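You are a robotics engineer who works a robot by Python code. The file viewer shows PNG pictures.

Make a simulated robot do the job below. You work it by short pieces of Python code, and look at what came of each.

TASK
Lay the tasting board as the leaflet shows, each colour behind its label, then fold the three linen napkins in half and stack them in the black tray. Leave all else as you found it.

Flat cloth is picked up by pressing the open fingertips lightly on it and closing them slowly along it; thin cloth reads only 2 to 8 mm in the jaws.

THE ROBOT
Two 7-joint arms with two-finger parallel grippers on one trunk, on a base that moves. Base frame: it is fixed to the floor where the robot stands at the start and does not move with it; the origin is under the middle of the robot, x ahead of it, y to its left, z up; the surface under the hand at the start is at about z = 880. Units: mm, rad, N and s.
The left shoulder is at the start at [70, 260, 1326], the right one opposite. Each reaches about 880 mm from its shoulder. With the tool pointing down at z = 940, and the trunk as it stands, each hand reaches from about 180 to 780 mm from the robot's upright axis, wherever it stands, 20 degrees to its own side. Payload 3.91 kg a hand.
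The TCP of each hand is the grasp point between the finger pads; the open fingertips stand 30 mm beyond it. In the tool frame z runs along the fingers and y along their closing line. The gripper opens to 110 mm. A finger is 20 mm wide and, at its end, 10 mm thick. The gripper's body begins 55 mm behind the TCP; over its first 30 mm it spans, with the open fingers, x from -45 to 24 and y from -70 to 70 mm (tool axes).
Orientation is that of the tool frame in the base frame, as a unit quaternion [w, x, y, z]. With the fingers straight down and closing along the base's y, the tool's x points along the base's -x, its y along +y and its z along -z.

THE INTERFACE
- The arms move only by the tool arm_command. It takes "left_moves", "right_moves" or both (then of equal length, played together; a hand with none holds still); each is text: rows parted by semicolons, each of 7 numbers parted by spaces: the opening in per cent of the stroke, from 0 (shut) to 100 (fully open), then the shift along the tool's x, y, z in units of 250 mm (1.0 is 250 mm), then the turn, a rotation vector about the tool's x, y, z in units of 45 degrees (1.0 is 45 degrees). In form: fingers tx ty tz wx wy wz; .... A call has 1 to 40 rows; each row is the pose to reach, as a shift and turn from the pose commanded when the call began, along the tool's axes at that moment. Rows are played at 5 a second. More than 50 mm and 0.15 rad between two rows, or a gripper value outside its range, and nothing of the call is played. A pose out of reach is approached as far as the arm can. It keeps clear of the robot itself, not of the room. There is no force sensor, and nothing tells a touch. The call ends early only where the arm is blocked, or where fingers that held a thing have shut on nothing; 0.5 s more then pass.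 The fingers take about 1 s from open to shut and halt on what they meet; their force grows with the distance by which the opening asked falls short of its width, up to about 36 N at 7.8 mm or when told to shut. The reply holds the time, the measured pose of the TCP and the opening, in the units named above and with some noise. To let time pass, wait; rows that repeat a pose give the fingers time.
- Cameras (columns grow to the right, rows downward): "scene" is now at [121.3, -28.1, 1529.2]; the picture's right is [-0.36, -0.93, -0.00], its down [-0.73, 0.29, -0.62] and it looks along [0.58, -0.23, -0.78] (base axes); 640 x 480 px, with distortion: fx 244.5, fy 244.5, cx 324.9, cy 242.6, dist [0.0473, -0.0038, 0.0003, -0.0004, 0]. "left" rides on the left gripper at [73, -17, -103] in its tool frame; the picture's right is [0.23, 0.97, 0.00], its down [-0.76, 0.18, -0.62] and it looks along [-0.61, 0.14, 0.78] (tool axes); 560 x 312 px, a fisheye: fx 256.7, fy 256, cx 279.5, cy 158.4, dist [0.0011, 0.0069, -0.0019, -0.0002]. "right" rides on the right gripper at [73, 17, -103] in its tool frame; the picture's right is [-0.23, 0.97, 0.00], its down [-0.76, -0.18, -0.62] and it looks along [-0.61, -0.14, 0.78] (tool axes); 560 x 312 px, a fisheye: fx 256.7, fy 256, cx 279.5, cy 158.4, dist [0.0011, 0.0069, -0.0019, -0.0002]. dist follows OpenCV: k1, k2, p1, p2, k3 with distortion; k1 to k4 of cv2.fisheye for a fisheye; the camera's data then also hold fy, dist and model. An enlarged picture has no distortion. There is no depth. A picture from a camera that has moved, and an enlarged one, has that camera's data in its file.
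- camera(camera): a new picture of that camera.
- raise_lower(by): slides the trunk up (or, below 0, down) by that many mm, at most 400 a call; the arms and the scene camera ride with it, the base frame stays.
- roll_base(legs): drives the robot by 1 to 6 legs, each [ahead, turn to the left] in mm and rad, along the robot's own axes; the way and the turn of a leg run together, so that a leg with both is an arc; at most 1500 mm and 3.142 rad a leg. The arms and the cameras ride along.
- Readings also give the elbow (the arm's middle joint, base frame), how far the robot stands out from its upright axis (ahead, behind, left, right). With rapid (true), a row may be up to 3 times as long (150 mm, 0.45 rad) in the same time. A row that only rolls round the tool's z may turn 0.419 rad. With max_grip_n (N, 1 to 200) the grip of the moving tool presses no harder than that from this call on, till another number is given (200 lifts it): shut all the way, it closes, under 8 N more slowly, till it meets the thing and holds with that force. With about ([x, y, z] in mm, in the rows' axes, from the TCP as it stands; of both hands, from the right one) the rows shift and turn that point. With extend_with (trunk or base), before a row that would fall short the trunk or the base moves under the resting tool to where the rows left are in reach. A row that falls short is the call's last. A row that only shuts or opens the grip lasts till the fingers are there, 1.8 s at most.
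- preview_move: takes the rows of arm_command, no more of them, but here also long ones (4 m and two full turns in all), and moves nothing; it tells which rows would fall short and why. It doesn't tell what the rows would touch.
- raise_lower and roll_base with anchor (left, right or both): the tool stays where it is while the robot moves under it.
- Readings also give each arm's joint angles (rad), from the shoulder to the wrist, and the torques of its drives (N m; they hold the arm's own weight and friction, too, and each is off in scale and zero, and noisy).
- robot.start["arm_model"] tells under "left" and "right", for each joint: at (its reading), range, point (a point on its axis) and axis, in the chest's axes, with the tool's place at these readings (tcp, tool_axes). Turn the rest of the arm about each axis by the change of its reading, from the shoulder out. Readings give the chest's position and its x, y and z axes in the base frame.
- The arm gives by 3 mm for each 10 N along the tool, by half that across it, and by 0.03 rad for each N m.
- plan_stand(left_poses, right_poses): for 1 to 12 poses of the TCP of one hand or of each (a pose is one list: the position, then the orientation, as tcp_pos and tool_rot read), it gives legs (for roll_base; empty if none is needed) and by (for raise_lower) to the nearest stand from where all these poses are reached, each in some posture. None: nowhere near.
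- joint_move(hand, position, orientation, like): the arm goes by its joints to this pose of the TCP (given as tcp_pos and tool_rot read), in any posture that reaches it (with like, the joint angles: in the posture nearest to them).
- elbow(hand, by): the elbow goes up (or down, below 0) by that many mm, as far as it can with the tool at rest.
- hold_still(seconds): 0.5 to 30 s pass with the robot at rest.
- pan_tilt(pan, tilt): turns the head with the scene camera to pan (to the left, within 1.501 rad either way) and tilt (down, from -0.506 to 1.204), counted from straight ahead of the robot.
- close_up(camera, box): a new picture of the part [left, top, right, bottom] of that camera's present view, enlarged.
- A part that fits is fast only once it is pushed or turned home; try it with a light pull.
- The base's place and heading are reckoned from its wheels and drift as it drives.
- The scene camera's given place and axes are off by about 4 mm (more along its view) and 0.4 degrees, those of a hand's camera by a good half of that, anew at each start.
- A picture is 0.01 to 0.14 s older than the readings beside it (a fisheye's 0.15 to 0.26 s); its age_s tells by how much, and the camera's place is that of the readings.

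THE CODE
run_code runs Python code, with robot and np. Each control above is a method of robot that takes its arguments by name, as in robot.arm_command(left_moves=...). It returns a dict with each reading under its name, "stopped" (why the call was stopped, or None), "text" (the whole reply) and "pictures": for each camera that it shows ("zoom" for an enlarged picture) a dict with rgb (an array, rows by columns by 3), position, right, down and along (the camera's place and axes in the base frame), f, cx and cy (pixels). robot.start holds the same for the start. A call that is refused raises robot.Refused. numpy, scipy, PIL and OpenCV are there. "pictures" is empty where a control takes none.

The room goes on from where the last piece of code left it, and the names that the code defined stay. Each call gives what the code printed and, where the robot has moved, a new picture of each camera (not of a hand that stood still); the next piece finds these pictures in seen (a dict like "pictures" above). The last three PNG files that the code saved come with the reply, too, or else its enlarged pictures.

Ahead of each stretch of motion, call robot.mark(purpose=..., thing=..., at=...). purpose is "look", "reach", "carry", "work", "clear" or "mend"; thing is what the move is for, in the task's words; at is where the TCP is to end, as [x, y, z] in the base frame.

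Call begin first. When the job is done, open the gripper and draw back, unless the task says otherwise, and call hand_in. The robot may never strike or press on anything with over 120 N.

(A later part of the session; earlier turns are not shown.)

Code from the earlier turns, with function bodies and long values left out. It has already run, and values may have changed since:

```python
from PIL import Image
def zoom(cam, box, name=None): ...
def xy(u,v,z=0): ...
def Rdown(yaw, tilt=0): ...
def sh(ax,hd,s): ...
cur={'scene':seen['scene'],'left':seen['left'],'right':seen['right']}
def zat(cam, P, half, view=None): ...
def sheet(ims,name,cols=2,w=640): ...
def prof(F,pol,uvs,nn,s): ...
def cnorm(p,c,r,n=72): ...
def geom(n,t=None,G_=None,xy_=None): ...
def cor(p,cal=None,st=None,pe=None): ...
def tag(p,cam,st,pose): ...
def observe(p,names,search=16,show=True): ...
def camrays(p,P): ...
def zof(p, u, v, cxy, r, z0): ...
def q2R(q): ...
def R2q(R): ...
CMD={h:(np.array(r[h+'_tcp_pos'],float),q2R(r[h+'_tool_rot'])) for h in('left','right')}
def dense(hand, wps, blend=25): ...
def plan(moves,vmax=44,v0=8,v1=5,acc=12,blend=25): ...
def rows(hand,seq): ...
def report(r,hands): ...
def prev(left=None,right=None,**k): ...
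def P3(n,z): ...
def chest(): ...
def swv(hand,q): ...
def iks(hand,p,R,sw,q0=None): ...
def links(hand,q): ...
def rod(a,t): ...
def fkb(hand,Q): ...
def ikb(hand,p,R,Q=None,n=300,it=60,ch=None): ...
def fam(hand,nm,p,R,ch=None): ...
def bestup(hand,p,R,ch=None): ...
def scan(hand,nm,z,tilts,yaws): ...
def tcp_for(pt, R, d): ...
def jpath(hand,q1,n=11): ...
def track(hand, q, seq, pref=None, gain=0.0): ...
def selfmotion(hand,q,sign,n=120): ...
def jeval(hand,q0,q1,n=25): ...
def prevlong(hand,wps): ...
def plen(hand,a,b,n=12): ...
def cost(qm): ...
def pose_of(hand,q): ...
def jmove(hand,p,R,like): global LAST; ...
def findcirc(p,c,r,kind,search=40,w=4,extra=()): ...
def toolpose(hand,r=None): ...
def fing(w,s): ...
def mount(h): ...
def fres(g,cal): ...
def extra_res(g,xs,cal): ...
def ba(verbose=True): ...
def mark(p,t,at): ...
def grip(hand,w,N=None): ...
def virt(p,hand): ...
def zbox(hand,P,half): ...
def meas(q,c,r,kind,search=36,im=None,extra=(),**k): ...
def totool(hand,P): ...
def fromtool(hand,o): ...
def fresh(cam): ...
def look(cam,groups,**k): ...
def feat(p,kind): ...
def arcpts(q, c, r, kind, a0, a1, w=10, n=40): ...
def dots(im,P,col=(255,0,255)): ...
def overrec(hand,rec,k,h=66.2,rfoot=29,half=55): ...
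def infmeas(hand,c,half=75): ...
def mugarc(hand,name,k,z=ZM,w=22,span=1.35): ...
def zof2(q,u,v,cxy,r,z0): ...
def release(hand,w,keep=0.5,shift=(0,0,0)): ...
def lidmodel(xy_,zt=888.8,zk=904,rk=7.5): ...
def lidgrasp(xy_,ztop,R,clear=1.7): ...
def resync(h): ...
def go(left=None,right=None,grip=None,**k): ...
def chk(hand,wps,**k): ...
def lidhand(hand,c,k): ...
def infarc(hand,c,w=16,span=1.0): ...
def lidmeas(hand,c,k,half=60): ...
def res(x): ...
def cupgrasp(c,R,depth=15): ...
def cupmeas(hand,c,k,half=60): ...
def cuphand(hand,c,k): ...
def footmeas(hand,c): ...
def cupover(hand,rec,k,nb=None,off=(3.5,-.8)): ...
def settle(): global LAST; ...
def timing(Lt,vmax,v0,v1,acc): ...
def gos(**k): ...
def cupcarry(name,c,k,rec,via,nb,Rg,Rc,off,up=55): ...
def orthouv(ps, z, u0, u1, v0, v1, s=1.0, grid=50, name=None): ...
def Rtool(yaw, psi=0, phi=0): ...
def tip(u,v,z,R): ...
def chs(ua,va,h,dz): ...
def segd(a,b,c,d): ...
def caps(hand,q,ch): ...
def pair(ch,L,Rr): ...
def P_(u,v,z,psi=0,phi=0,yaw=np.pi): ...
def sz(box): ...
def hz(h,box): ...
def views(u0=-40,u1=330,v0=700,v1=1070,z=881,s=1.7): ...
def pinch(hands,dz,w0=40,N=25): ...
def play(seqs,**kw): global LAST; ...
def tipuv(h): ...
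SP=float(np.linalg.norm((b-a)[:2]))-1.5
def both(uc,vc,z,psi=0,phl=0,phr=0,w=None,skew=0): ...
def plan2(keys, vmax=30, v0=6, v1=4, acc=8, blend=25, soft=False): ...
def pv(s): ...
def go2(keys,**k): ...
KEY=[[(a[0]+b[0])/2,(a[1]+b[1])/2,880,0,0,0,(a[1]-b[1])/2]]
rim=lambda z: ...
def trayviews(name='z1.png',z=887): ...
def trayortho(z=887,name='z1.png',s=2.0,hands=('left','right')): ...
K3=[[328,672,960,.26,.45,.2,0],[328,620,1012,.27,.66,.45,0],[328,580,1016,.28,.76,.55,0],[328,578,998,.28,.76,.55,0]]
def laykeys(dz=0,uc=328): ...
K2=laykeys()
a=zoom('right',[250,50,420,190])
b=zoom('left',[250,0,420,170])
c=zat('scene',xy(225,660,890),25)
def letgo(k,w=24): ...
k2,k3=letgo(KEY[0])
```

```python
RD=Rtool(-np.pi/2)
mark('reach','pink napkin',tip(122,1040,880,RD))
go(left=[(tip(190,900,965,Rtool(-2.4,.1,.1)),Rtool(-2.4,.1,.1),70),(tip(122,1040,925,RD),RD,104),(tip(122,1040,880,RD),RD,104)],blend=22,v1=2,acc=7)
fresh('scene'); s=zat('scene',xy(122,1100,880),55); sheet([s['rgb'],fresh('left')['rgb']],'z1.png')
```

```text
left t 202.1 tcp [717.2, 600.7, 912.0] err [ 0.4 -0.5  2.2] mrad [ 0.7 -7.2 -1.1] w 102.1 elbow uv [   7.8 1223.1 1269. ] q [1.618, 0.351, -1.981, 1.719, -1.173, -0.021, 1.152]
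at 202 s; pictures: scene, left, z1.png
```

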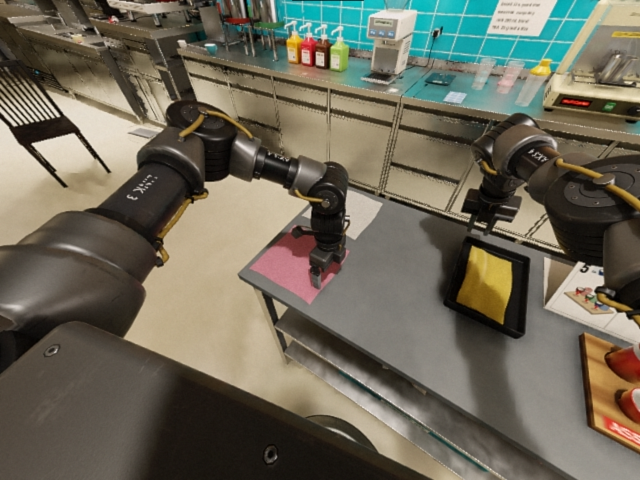

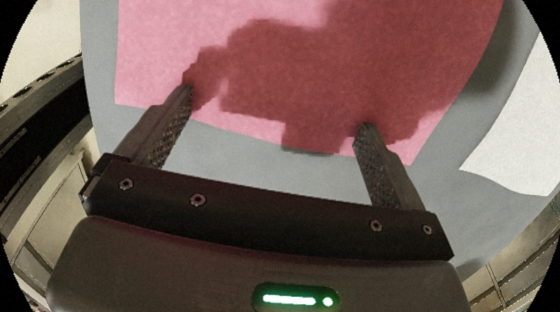

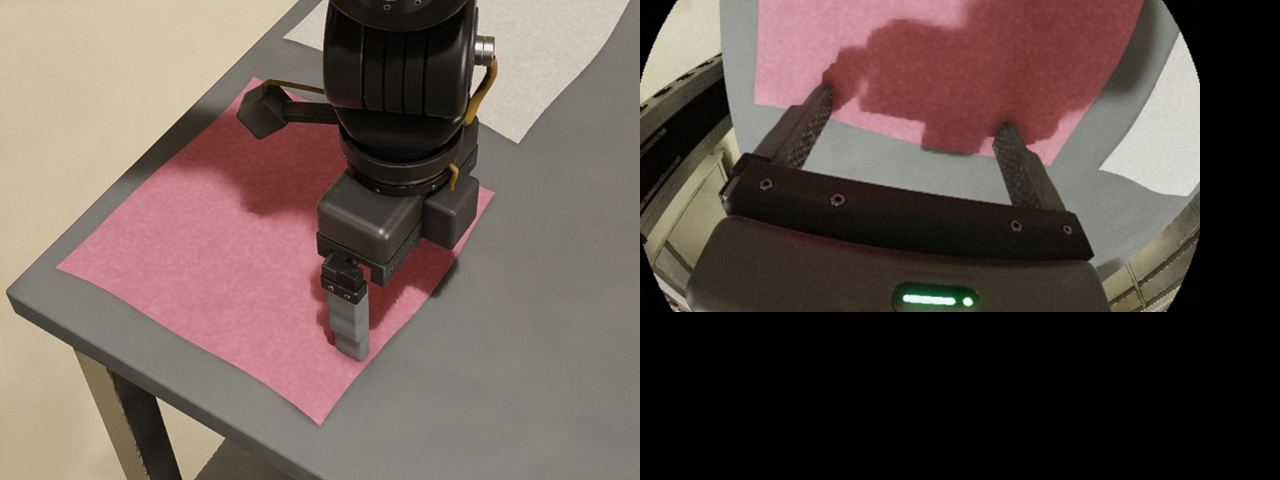

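```python
mark('carry','pink napkin',tip(126,797,880,RD))
go(left=[(tip(126,797,880,RD),RD,104)],vmax=22,v0=4,v1=3,acc=5)
def tableortho(name='z1.png',hands=('left',),u0=-40,u1=330,v0=700,v1=1100):
    out=[]; fresh('scene'); ps=[cor(tag(cur['scene'],'scene',1,'new')),cor(tag(zat('scene',xy((u0+u1)/2,(v0+v1)/2,880),70),'scene',1,'new'))]; orthouv(ps,880,u0,u1,v0,v1,s=1.5,name='t.png'); out.append(np.array(Image.open('t.png')))
    for h in hands:
        ps=[virt(fresh(h),h),virt(zoom(h,[130,0,430,200]),h)]; orthouv(ps,880.5 if h=='left' else 879,u0,u1,v0,v1,s=1.5,name='t.png'); out.append(np.array(Image.open('t.png')))
    sheet(out,name,cols=3,w=900)
tableortho()
```

```text
left t 205.4 tcp [671.4, 365.4, 911.9] err [1.  2.8 2.1] mrad [  8.8 -10.9   4.6] w 101.6 elbow uv [  47.7 1005.7 1252. ] q [1.562, -0.239, -1.909, 1.351, -1.251, 0.052, 1.401]
at 205 s; pictures: scene, left, t.png, z1.png
```

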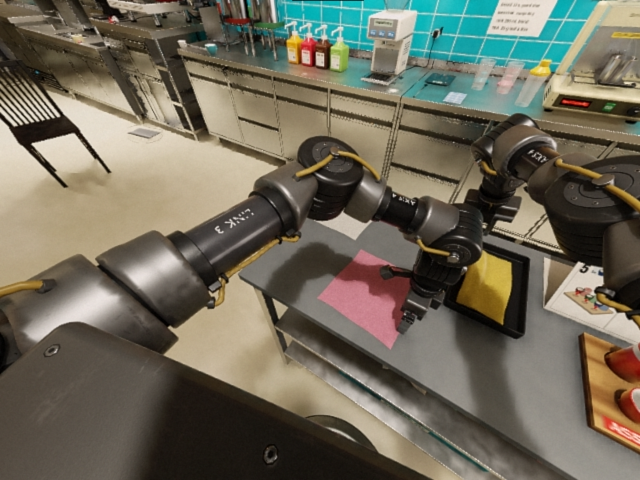

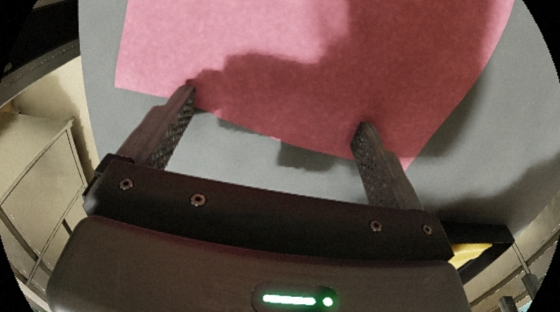

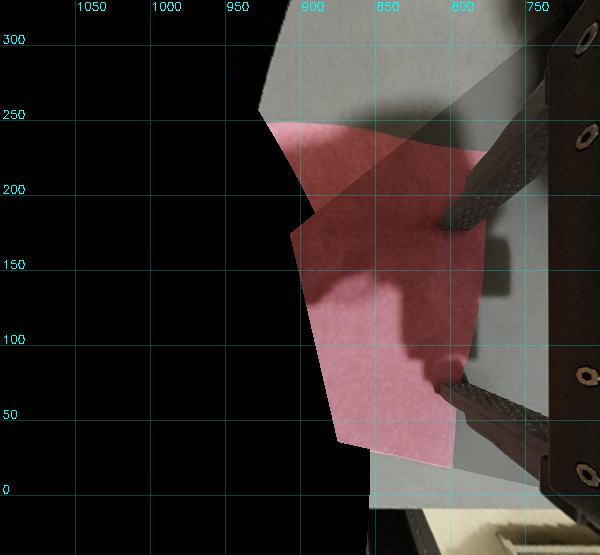

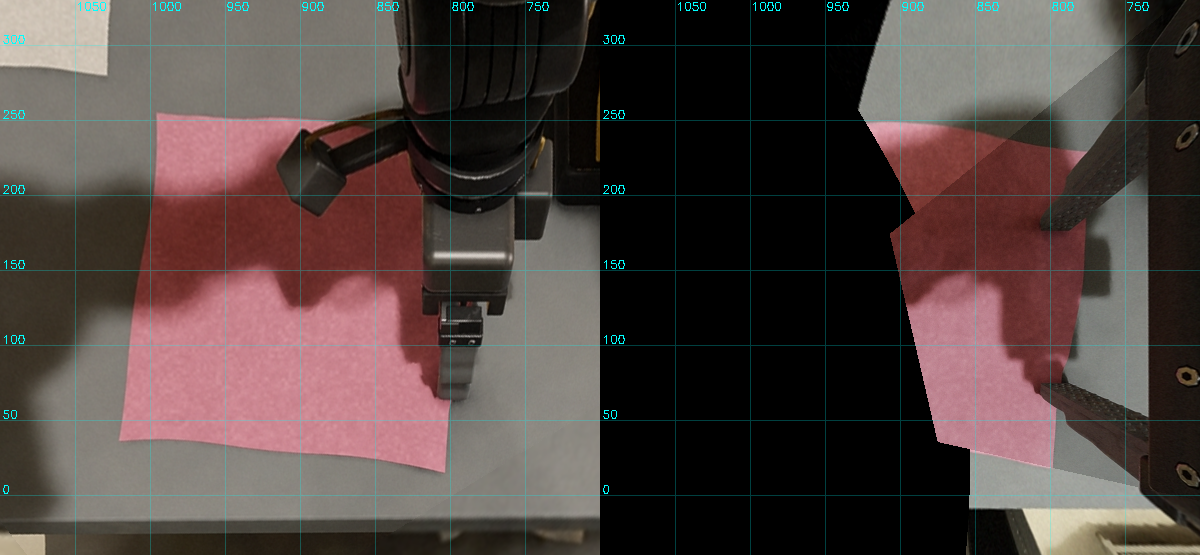

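```python
p=fresh('scene'); Image.fromarray(cur['scene']['rgb']).resize((1280,960)).save('z2.png')
tableortho('z1.png',('left',),-40,330,700,1100)
print(tipuv('left'),tipuv('right'))
```

```text
[126. 797. 880.] [415. 720. 968.]
at 205 s; pictures: z2.png, t.png, z1.png
```

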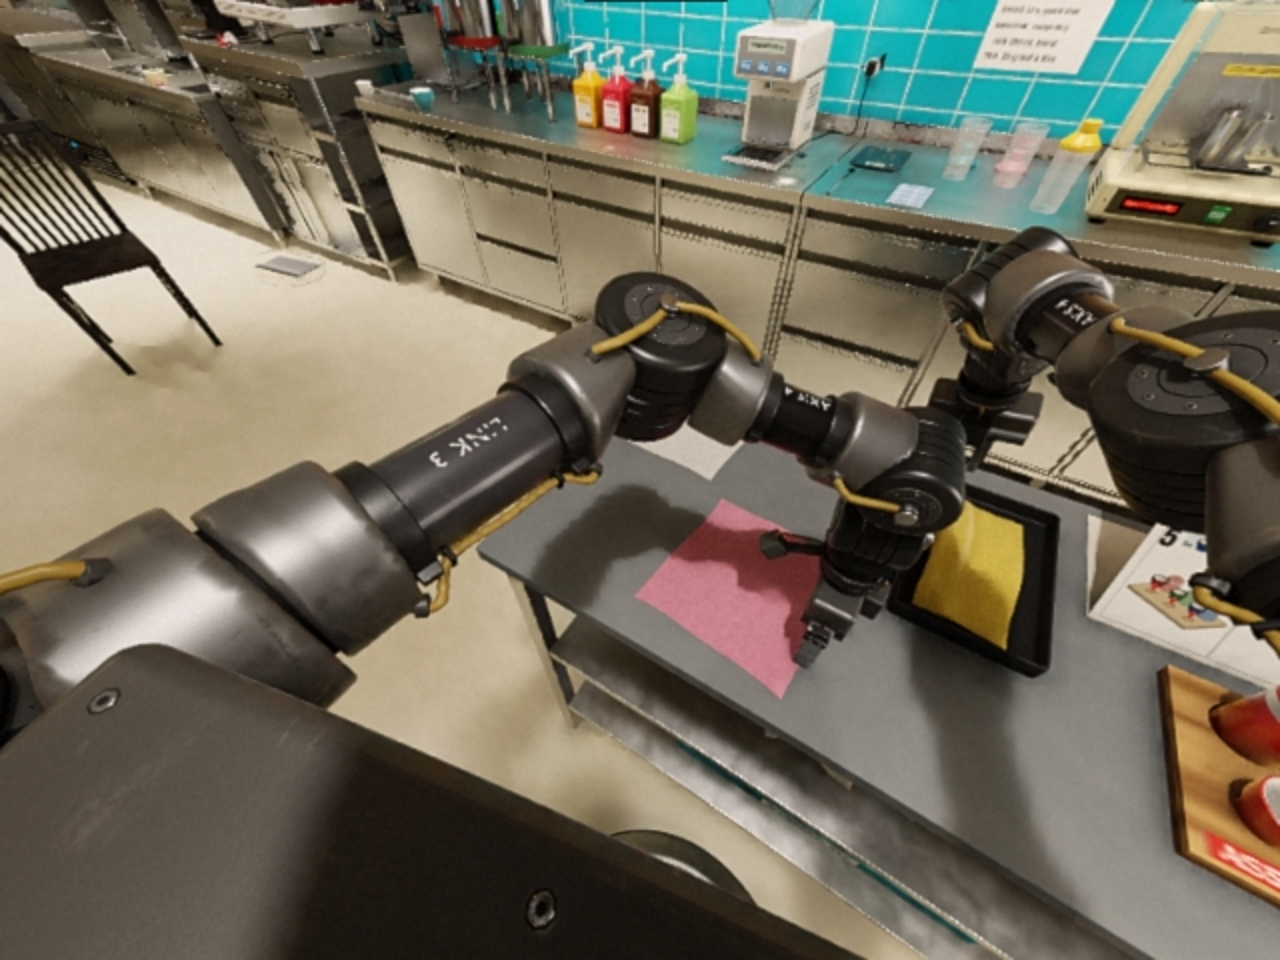

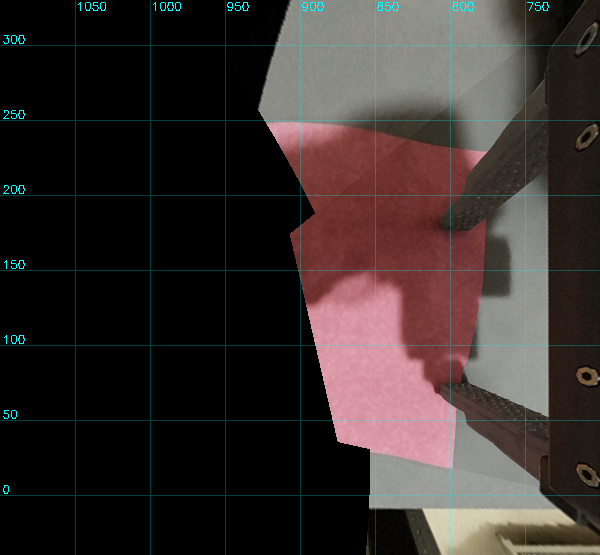

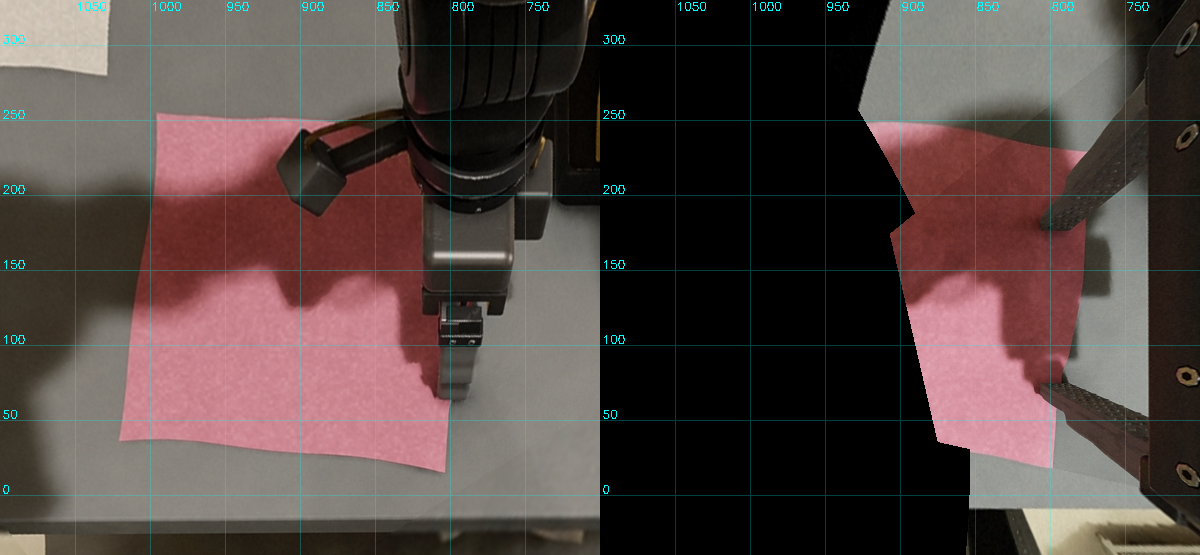

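```python
def both(uc,vc,z,psi=0,phl=0,phr=0,w=None,skew=0):
    a=np.arcsin(2*skew/SP); du=SP/2*np.cos(a)
    Rl,Rr=Rtool(np.pi-a,psi,phl),Rtool(np.pi-a,psi,phr)
    return (tip(uc-du,vc+skew,z+.7,Rl),Rl,w),(tip(uc+du,vc-skew,z,Rr),Rr,w)
RP=Rtool(np.pi-0.11)
for h,(u,v) in (('left',(48,909)),('right',(231,889))):
    print(h,bestup(h,tip(u,v,925,RP),RP)[1],bestup(h,tip(u,v,879,RP),RP)[1])
mark('reach','pink napkin',tip(48,909,925,RP))
gos(left=[(tip(126,797,905,RD),RD,104),(tip(48,909,925,RP),RP,40)],right=[(tip(330,800,965,RP),RP,40),(tip(231,889,925,RP),RP,40)],blend=14)
sheet(views(),'z1.png',w=700)
```

```text
left 0.4080305541128 0.4289831230017286
right 0.2796218903290375 0.2666037287008243
left t 209.2 tcp [617.6, 488.4, 954.1] err [ 0.3  0.1 -0.7] mrad [-0.6 -3.9  5.5] w 41.6 elbow uv [  38.2 1113.1 1338. ] q [1.799, 0.042, -2.061, 1.995, -1.044, 0.017, 0.021]
right t 209.2 tcp [793.0, 431.0, 954.4] err [ 0.8  0.1 -0.4] mrad [-2.6 -3.6 -2.7] w 39.8 elbow uv [ 126.  684. 1280.] q [1.639, -0.112, -1.95, 1.052, -1.265, 0.243, -0.065]
at 209 s; pictures: scene, right, left, t.png, z1.png
```

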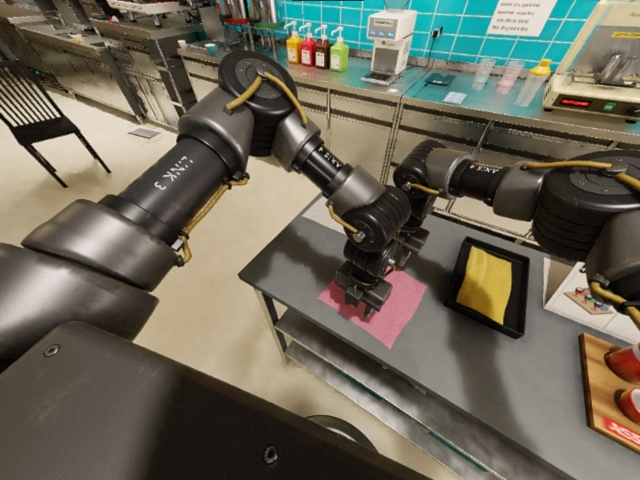

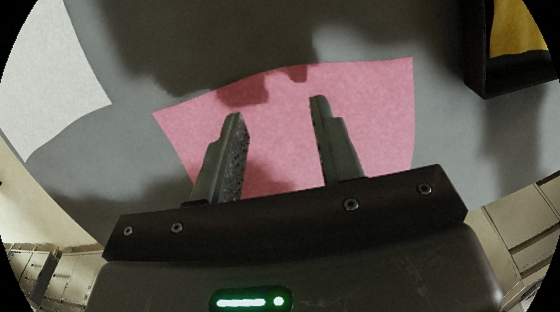

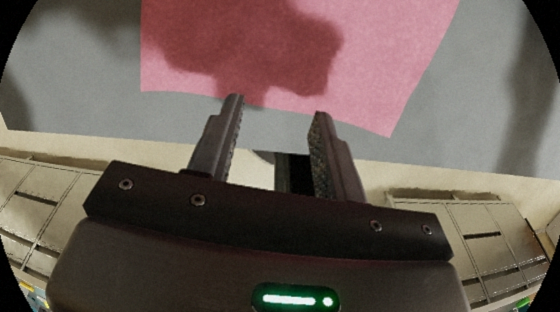

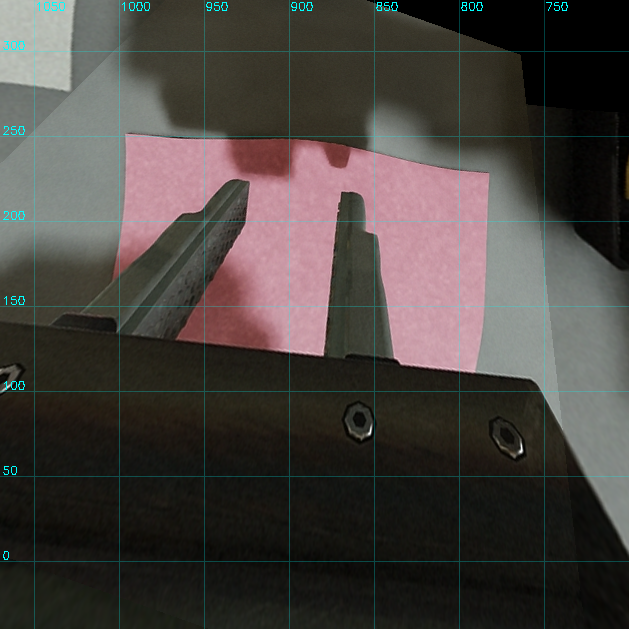

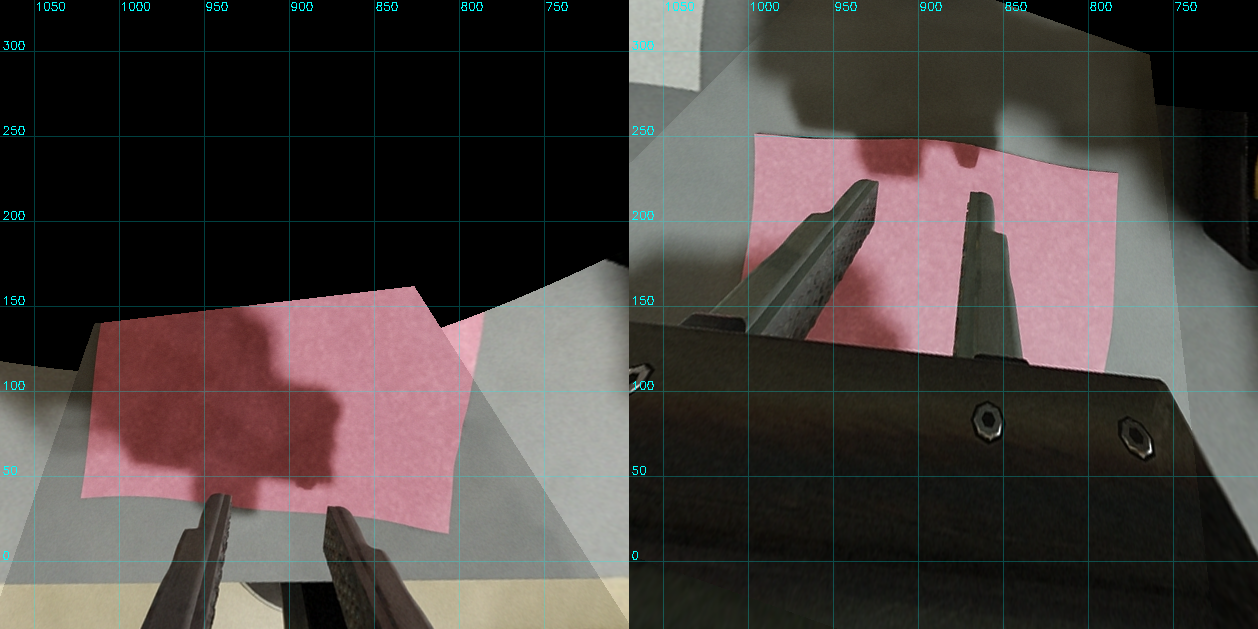

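```python
mark('reach','pink napkin',tip(48,912,879.8,RP))
go(left=[(tip(48,912,900,RP),RP,40),(tip(48,912,879.8,RP),RP,40)],right=[(tip(230,891,900,RP),RP,40),(tip(230,891,879,RP),RP,40)],vmax=14,v0=6,v1=2,acc=3,blend=5)
```

```text
left t 211.1 tcp [617.5, 490.7, 911.7] err [-0.4 -0.6  2.1] mrad [ 0.7 -8.2 -4.7] w 39.8 elbow uv [  43.3 1108.  1305. ] q [1.717, 0.024, -2.126, 1.943, -1.005, -0.058, -0.028]
right t 211.1 tcp [791.7, 433.3, 910.9] err [0.1 0.3 2.1] mrad [-3.2 -7.6 -2.7] w 39.8 elbow uv [ 123.4  691.6 1249. ] q [1.56, -0.138, -1.99, 0.986, -1.213, 0.211, -0.089]
at 211 s; pictures: scene, right, left
```

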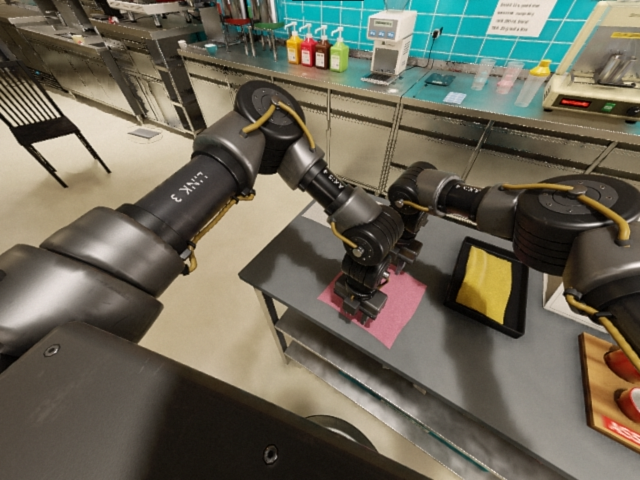

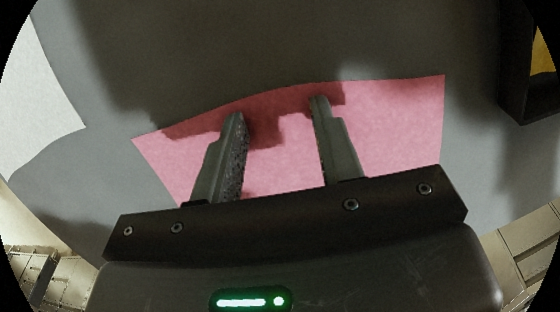

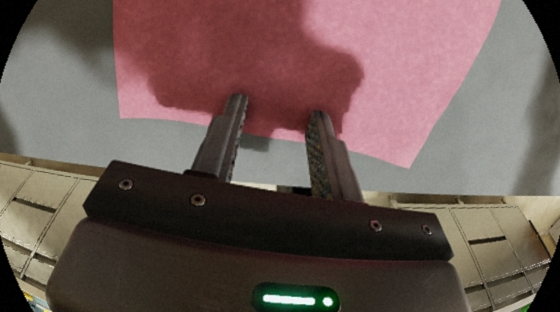

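```python
mark('work','pink napkin',CMD['left'][0])
play({h:[(CMD[h][0],CMD[h][1],0)] for h in('left','right')},max_grip_n=7.5)
play({h:[(CMD[h][0],CMD[h][1],0)] for h in('left','right')},max_grip_n=30)
sheet(views(),'z1.png',w=700)
```

```text
left t 214.4 tcp [617.3, 490.5, 911.7] err [-0.6 -0.8  2.1] mrad [-2.9 -5.6 -4.7] w 1.8 elbow uv [  43.4 1108.  1304. ] q [1.717, 0.026, -2.124, 1.941, -1.005, -0.058, -0.03]
right t 214.4 tcp [791.9, 435.1, 911.1] err [0.3 2.1 2.3] mrad [ 5.  -6.9  3.5] w 2.1 elbow uv [ 123.4  691.6 1249. ] q [1.56, -0.134, -1.984, 0.99, -1.208, 0.209, -0.094]
left t 214.9 tcp [617.3, 490.5, 911.7] err [-0.6 -0.8  2.1] mrad [-2.9 -5.6 -4.7] w 1.8 elbow uv [  43.4 1108.  1304. ] q [1.717, 0.026, -2.124, 1.941, -1.005, -0.056, -0.03]
right t 214.9 tcp [791.9, 435.0, 911.1] err [0.3 2.  2.3] mrad [ 7.3 -5.2  5.5] w 2.0 elbow uv [ 123.6  690.6 1249. ] q [1.56, -0.133, -1.984, 0.99, -1.206, 0.211, -0.098]
at 215 s; pictures: scene, right, left, t.png, z1.png
```

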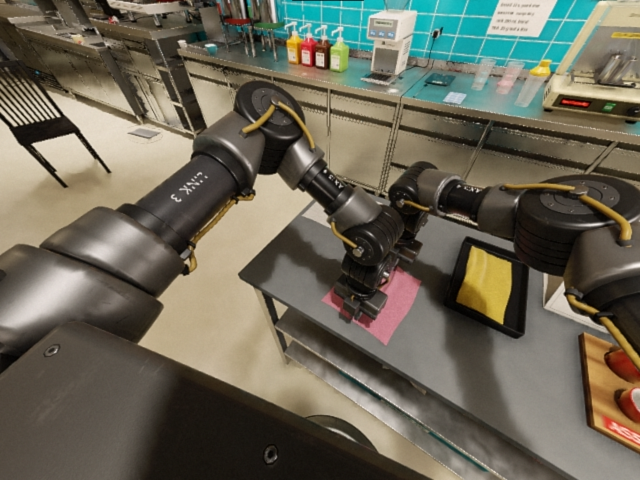

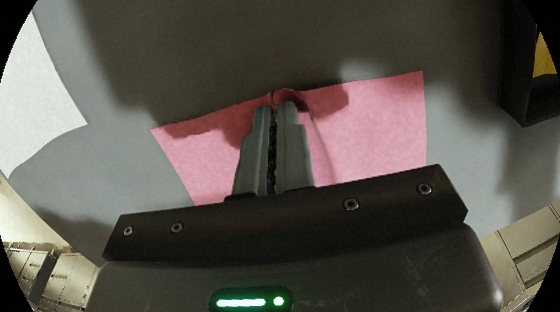

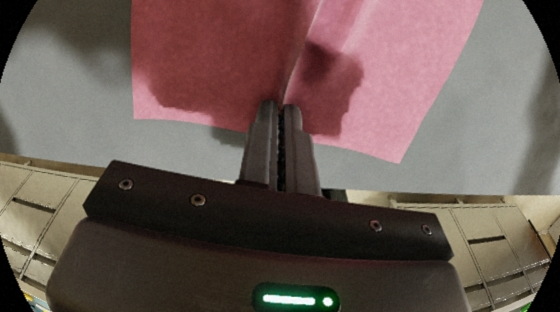

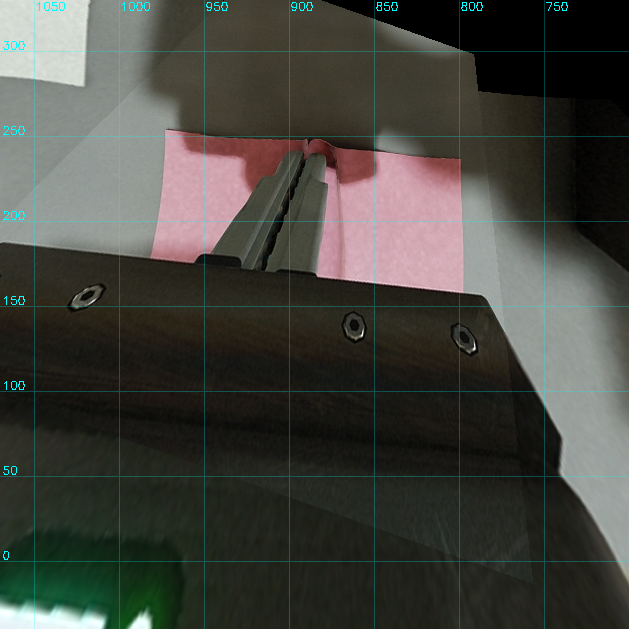

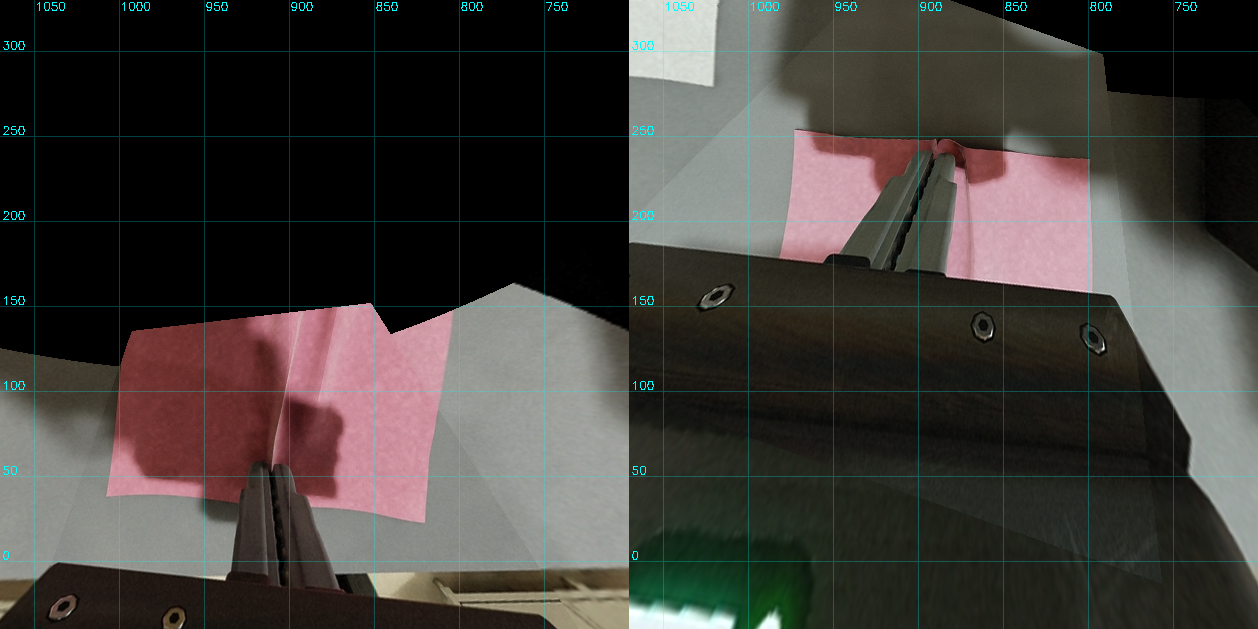

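```python
a=zoom('right',[230,60,340,130])['rgb']; b=zoom('left',[230,0,380,150])['rgb']
sheet([a,b],'z1.png',w=800)
print(a.shape,b.shape)
```

```text
(560, 560, 3) (560, 560, 3)
at 215 s; pictures: z1.png
```

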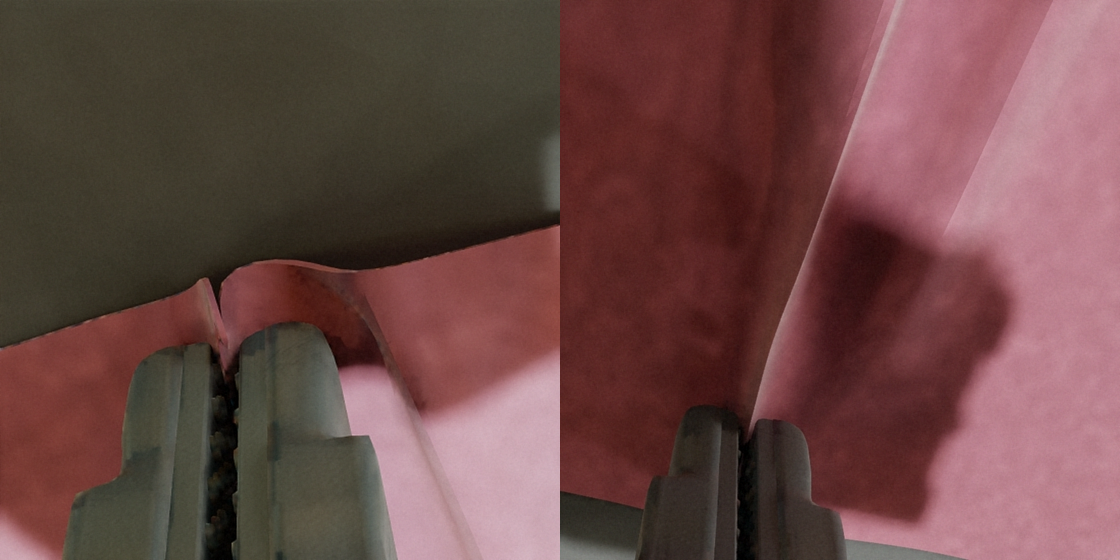

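```python
tableortho('z1.png',('left','right'),-40,330,700,1100)
```

```text
at 215 s; pictures: t.png, z1.png
```

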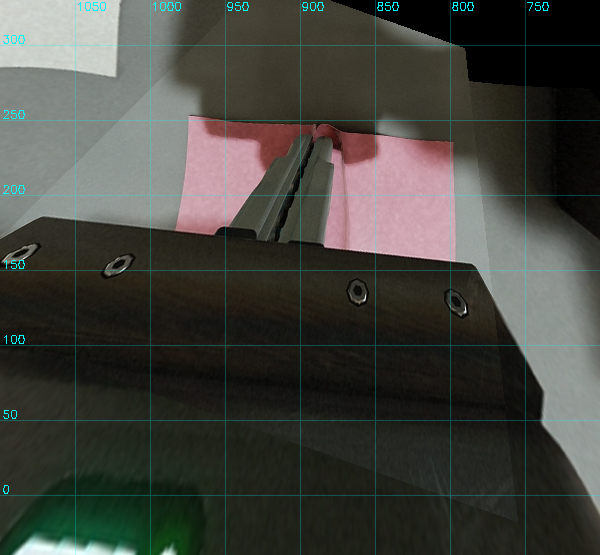

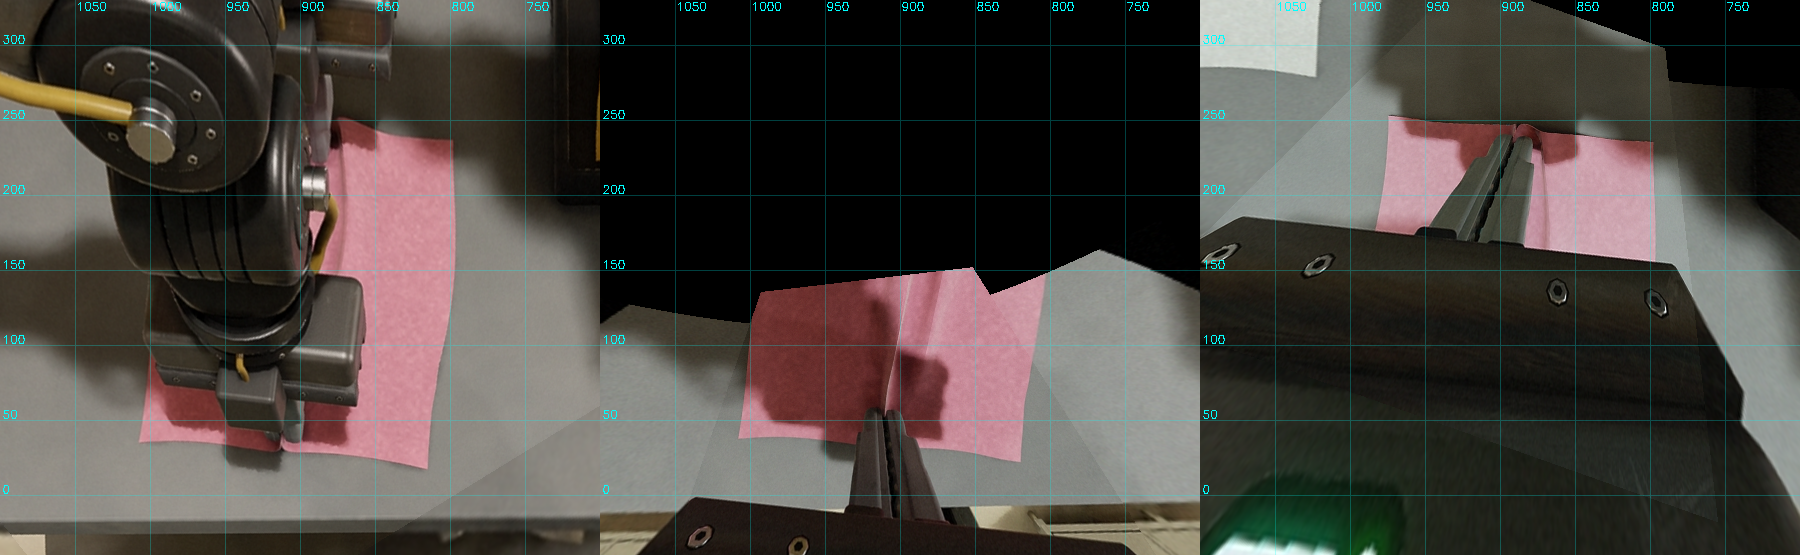

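```python
mark('mend','pink napkin',tip(230,888,887,RP))
p0=CMD['right'][0]
play({'right':[(p0,RP,14),(p0,RP,23),(p0,RP,32),(p0,RP,40),(p0,RP,40),(tip(230,891,883,RP),RP,40),(tip(230,889,886,RP),RP,40),(tip(230,888,887,RP),RP,40)]})
a=zoom('right',[230,60,340,130])['rgb']
tableortho('z1.png',('right',),-40,330,700,1100)
```

```text
right t 218.4 tcp [791.4, 430.1, 916.0] err [ 0.4  0.  -0.8] mrad [-1.7  2.3 -0.8] w 40.5 elbow uv [ 125.   688.8 1253. ] q [1.569, -0.127, -1.979, 0.998, -1.223, 0.218, -0.094]
at 218 s; pictures: scene, right, t.png, z1.png
```

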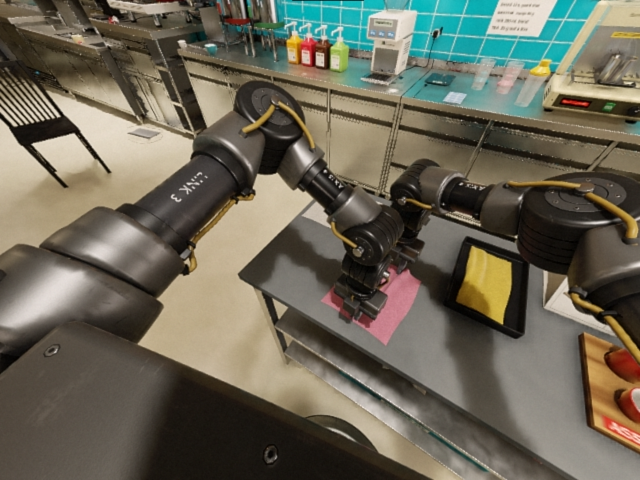

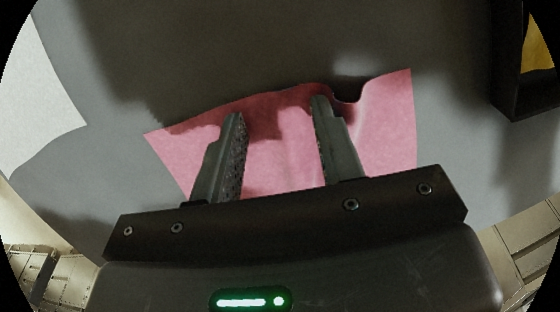

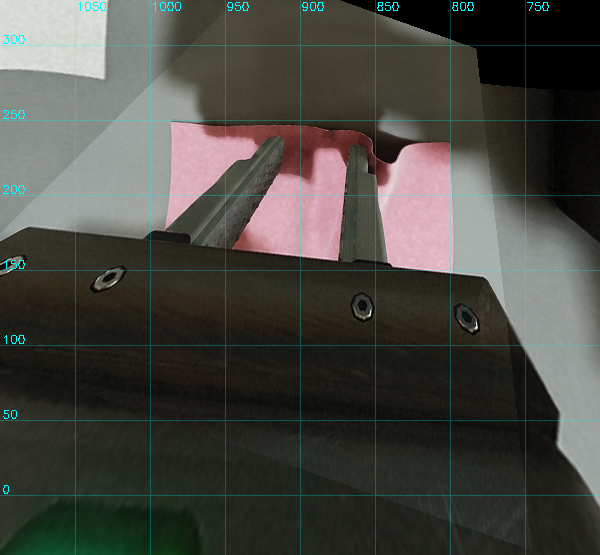

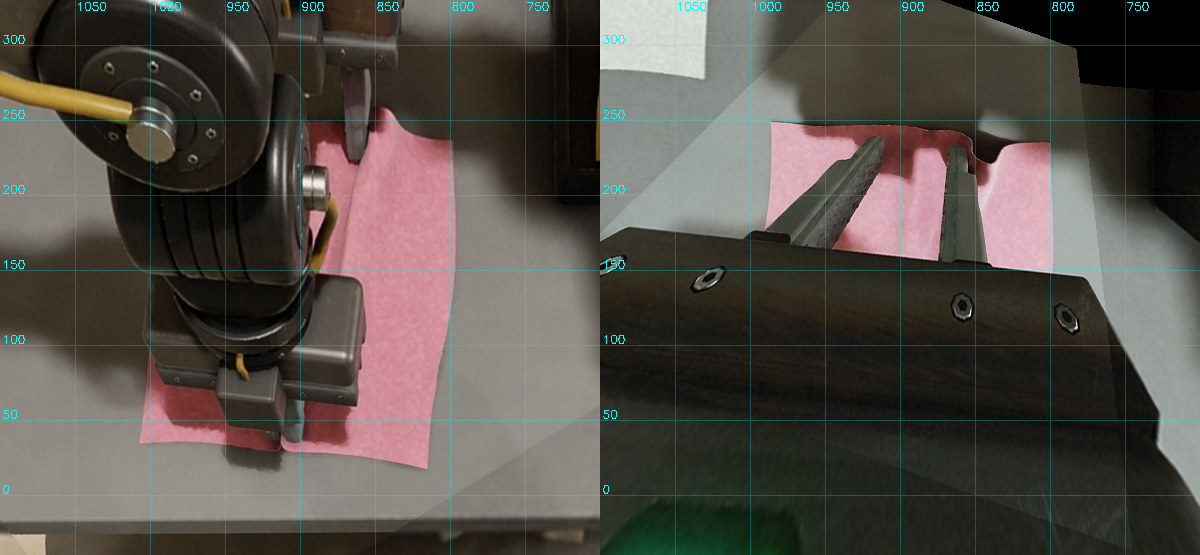

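```python
RQ=Rtool(np.pi-0.12,0,-0.004)
mark('mend','pink napkin',tip(228.5,877,878.7,RQ))
go(right=[(tip(228.5,877,887,RQ),RQ,35),(tip(228.5,877,878.7,RQ),RQ,35)],vmax=7,v0=4,v1=2,acc=3,blend=3)
play({'right':[(CMD['right'][0],CMD['right'][1],0)]},max_grip_n=7.5)
play({h:[(CMD[h][0],CMD[h][1],0)] for h in('left','right')},max_grip_n=30)
Image.fromarray(zoom('right',[230,60,340,130])['rgb']).save('z2.png')
tableortho('z1.png',('right',),-40,330,700,1100)
```

```text
right t 219.7 tcp [787.7, 419.6, 911.0] err [0.5 0.1 2.5] mrad [ 1.7 -2.1  1.3] w 35.3 elbow uv [ 130.5  672.7 1250. ] q [1.56, -0.082, -1.965, 1.059, -1.213, 0.182, -0.072]
right t 222.4 tcp [787.7, 419.8, 910.9] err [0.5 0.3 2.4] mrad [-2.6 -3.5  3.3] w 2.2 elbow uv [ 130.3  673.6 1250. ] q [1.56, -0.086, -1.965, 1.059, -1.215, 0.178, -0.072]
left t 222.7 tcp [617.2, 490.5, 911.7] err [-0.7 -0.8  2.1] mrad [-2.9 -5.6 -4.7] w 1.8 elbow uv [  43.2 1109.  1304. ] q [1.717, 0.026, -2.124, 1.943, -1.005, -0.059, -0.028]
right t 222.7 tcp [787.6, 419.8, 910.9] err [0.4 0.3 2.4] mrad [-3.3 -7.4  3.3] w 1.8 elbow uv [ 130.3  673.6 1250. ] q [1.562, -0.084, -1.965, 1.063, -1.215, 0.173, -0.068]
at 223 s; pictures: scene, right, z2.png, t.png, z1.png
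```

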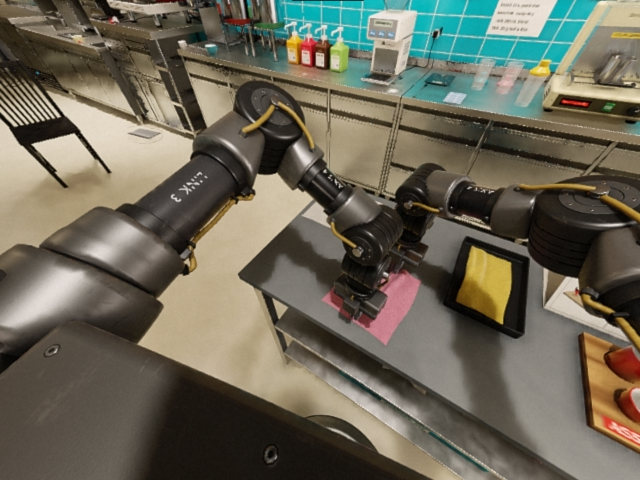

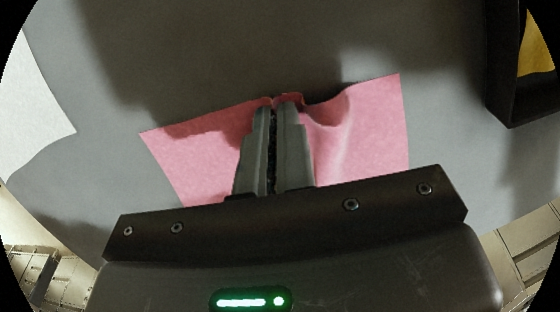

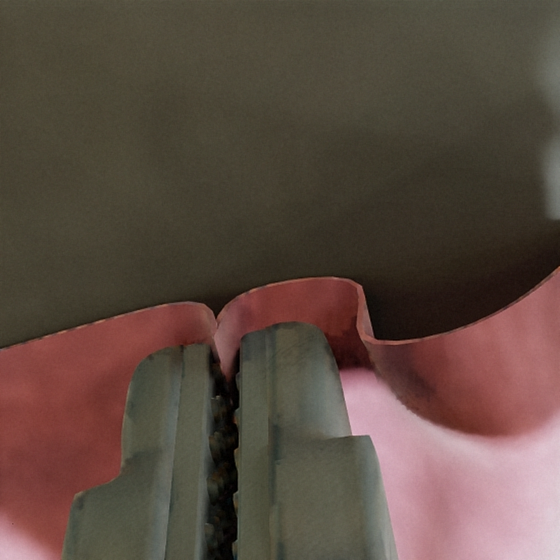

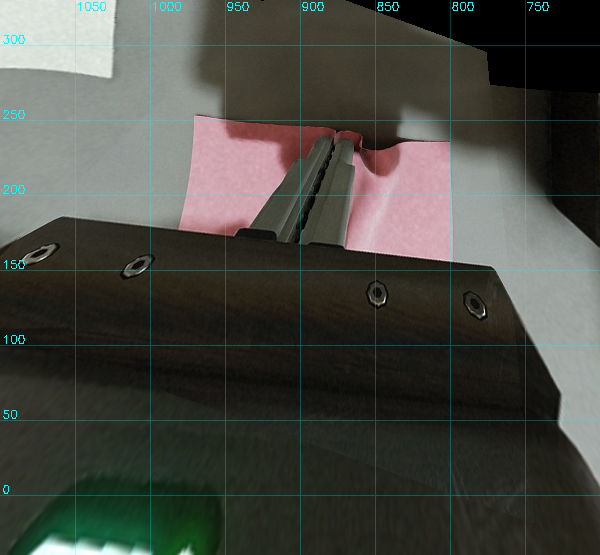

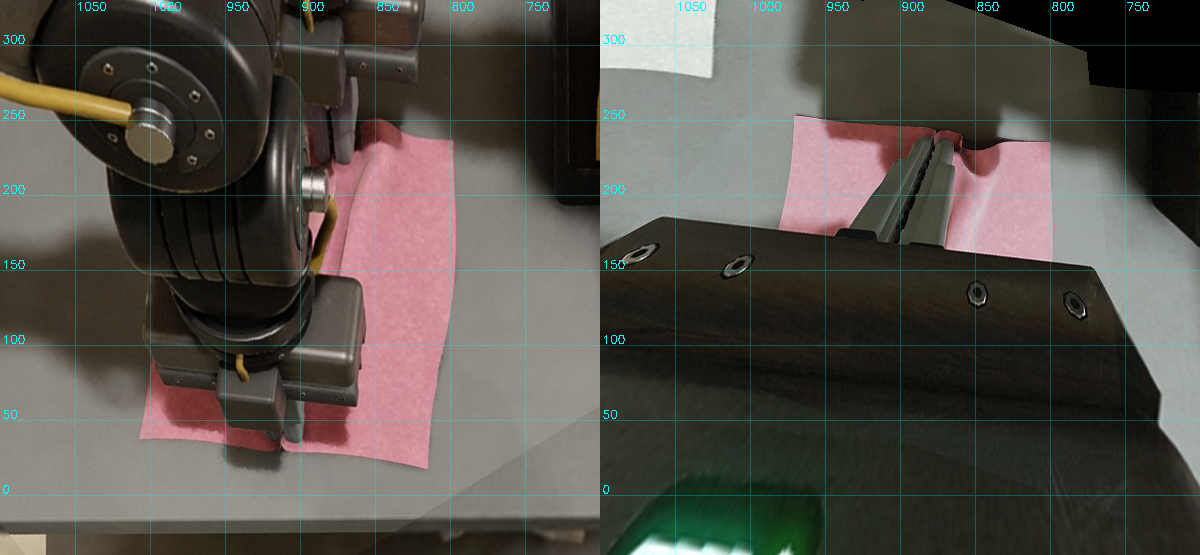

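```python
YF=[1.0]
def both(uc,vc,z,psi=0,phl=0,phr=0,w=None,skew=0):
    a=np.arcsin(2*skew/SP); du=SP/2*np.cos(a)
    Rl,Rr=Rtool(np.pi-a*YF[0],psi,phl),Rtool(np.pi-a*YF[0],psi,phr)
    return (tip(uc-du,vc+skew,z+.7,Rl),Rl,w),(tip(uc+du,vc-skew,z,Rr),Rr,w)
a,b=tipuv('left'),tipuv('right'); SP=np.linalg.norm((b-a)[:2])-1.5; uc,vc=(a[:2]+b[:2])/2; sk=(a[1]-b[1])/2
YF[0]=0.115/np.arcsin(2*sk/SP); KEY=[[uc,vc,879.5,0,0,0,sk]]; print(SP,KEY,YF)
mark('work','pink napkin',both(uc+20,vc-10,1010,.08,.05,0)[0][0])
go2([[uc,vc,970,0,0,0,sk],[uc+20,vc-10,1010,.08,.05,0,0]],vmax=18)
Image.fromarray(zat('scene',xy(uc+20,vc-10,950),70,view=fresh('scene'))['rgb']).save('z1.png')
```

```text
182.36204067180373 [[np.float64(138.24999999999997), np.float64(894.5), 879.5, 0, 0, 0, np.float64(17.500000000000057)]] [np.float64(0.5954718456472896)]
9 every row is in reach
left t 225.0 tcp [628.4, 463.0, 1039.8] err [-0.4  0.6 -0.6] mrad [-2.2 -1.5 -0. ] w 1.8 elbow uv [  18.6 1114.  1402. ] q [1.969, 0.061, -1.934, 2.037, -1.059, 0.119, 0.188]
right t 225.0 tcp [808.1, 423.5, 1038.3] err [ 1.2  0.4 -1.4] mrad [ 0.2 -0.5  2.2] w 1.8 elbow uv [ 118.7  675.2 1356. ] q [1.854, -0.098, -2.035, 1.169, -1.211, 0.368, -0.086]
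at 225 s; pictures: scene, right, left, z1.png
```

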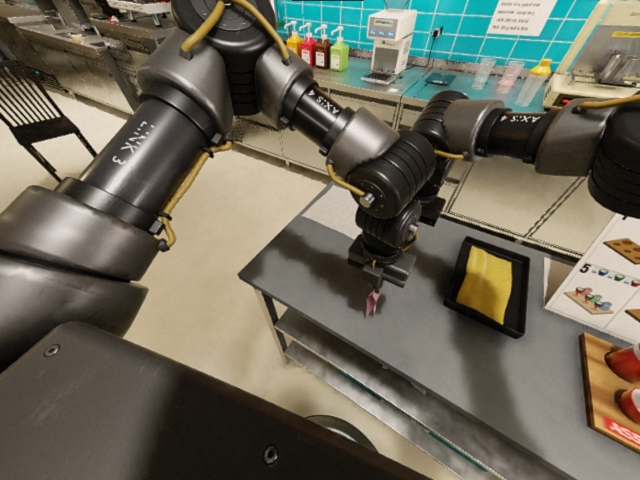

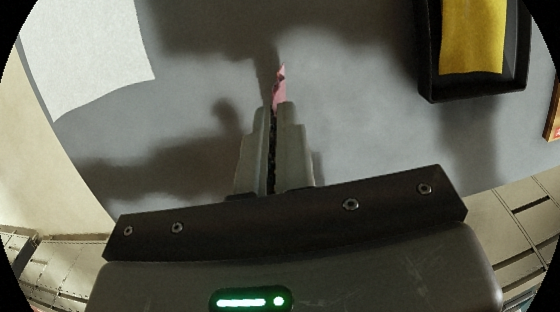

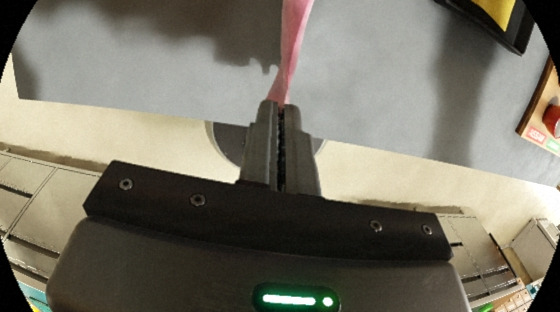

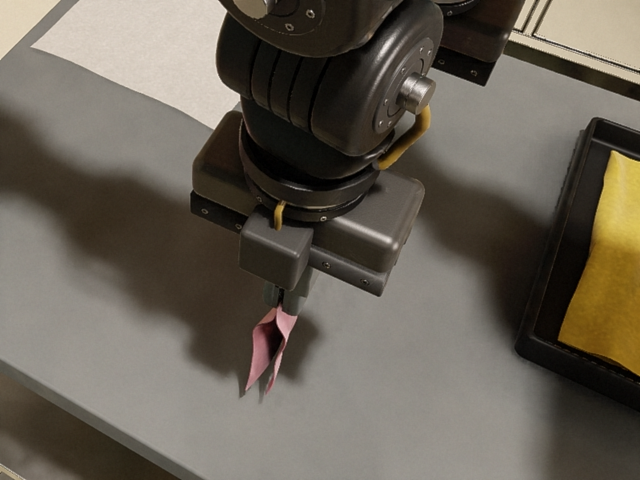

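```python
mark('carry','pink napkin',both(326,580,1000,.28,.76,.55)[0][0])
go2([[290,740,1022,.25,.4,.15,0],[326,620,1018,.27,.66,.45,0],[326,582,1016,.28,.76,.55,0],[326,580,1000,.28,.76,.55,0]],vmax=30,soft=True)
trayviews()
```

```text
17 every row is in reach
left t 229.7 tcp [728.1, 148.0, 1020.9] err [ 0.2 -0.8 -0.6] mrad [ 4.4 -1.9 -2.4] w 1.8 elbow uv [  43.7  976.2 1260. ] q [1.58, -0.316, -1.843, 1.122, -0.532, 0.037, -0.147]
right t 229.7 tcp [905.8, 106.0, 1023.3] err [ 0.5 -0.3 -1.1] mrad [2.6 1.8 3. ] w 1.8 elbow uv [ 144.9  609.2 1318. ] q [1.775, 0.065, -2.473, 0.864, -1.297, 0.183, -0.67]
at 230 s; pictures: scene, right, left, z1.png
```

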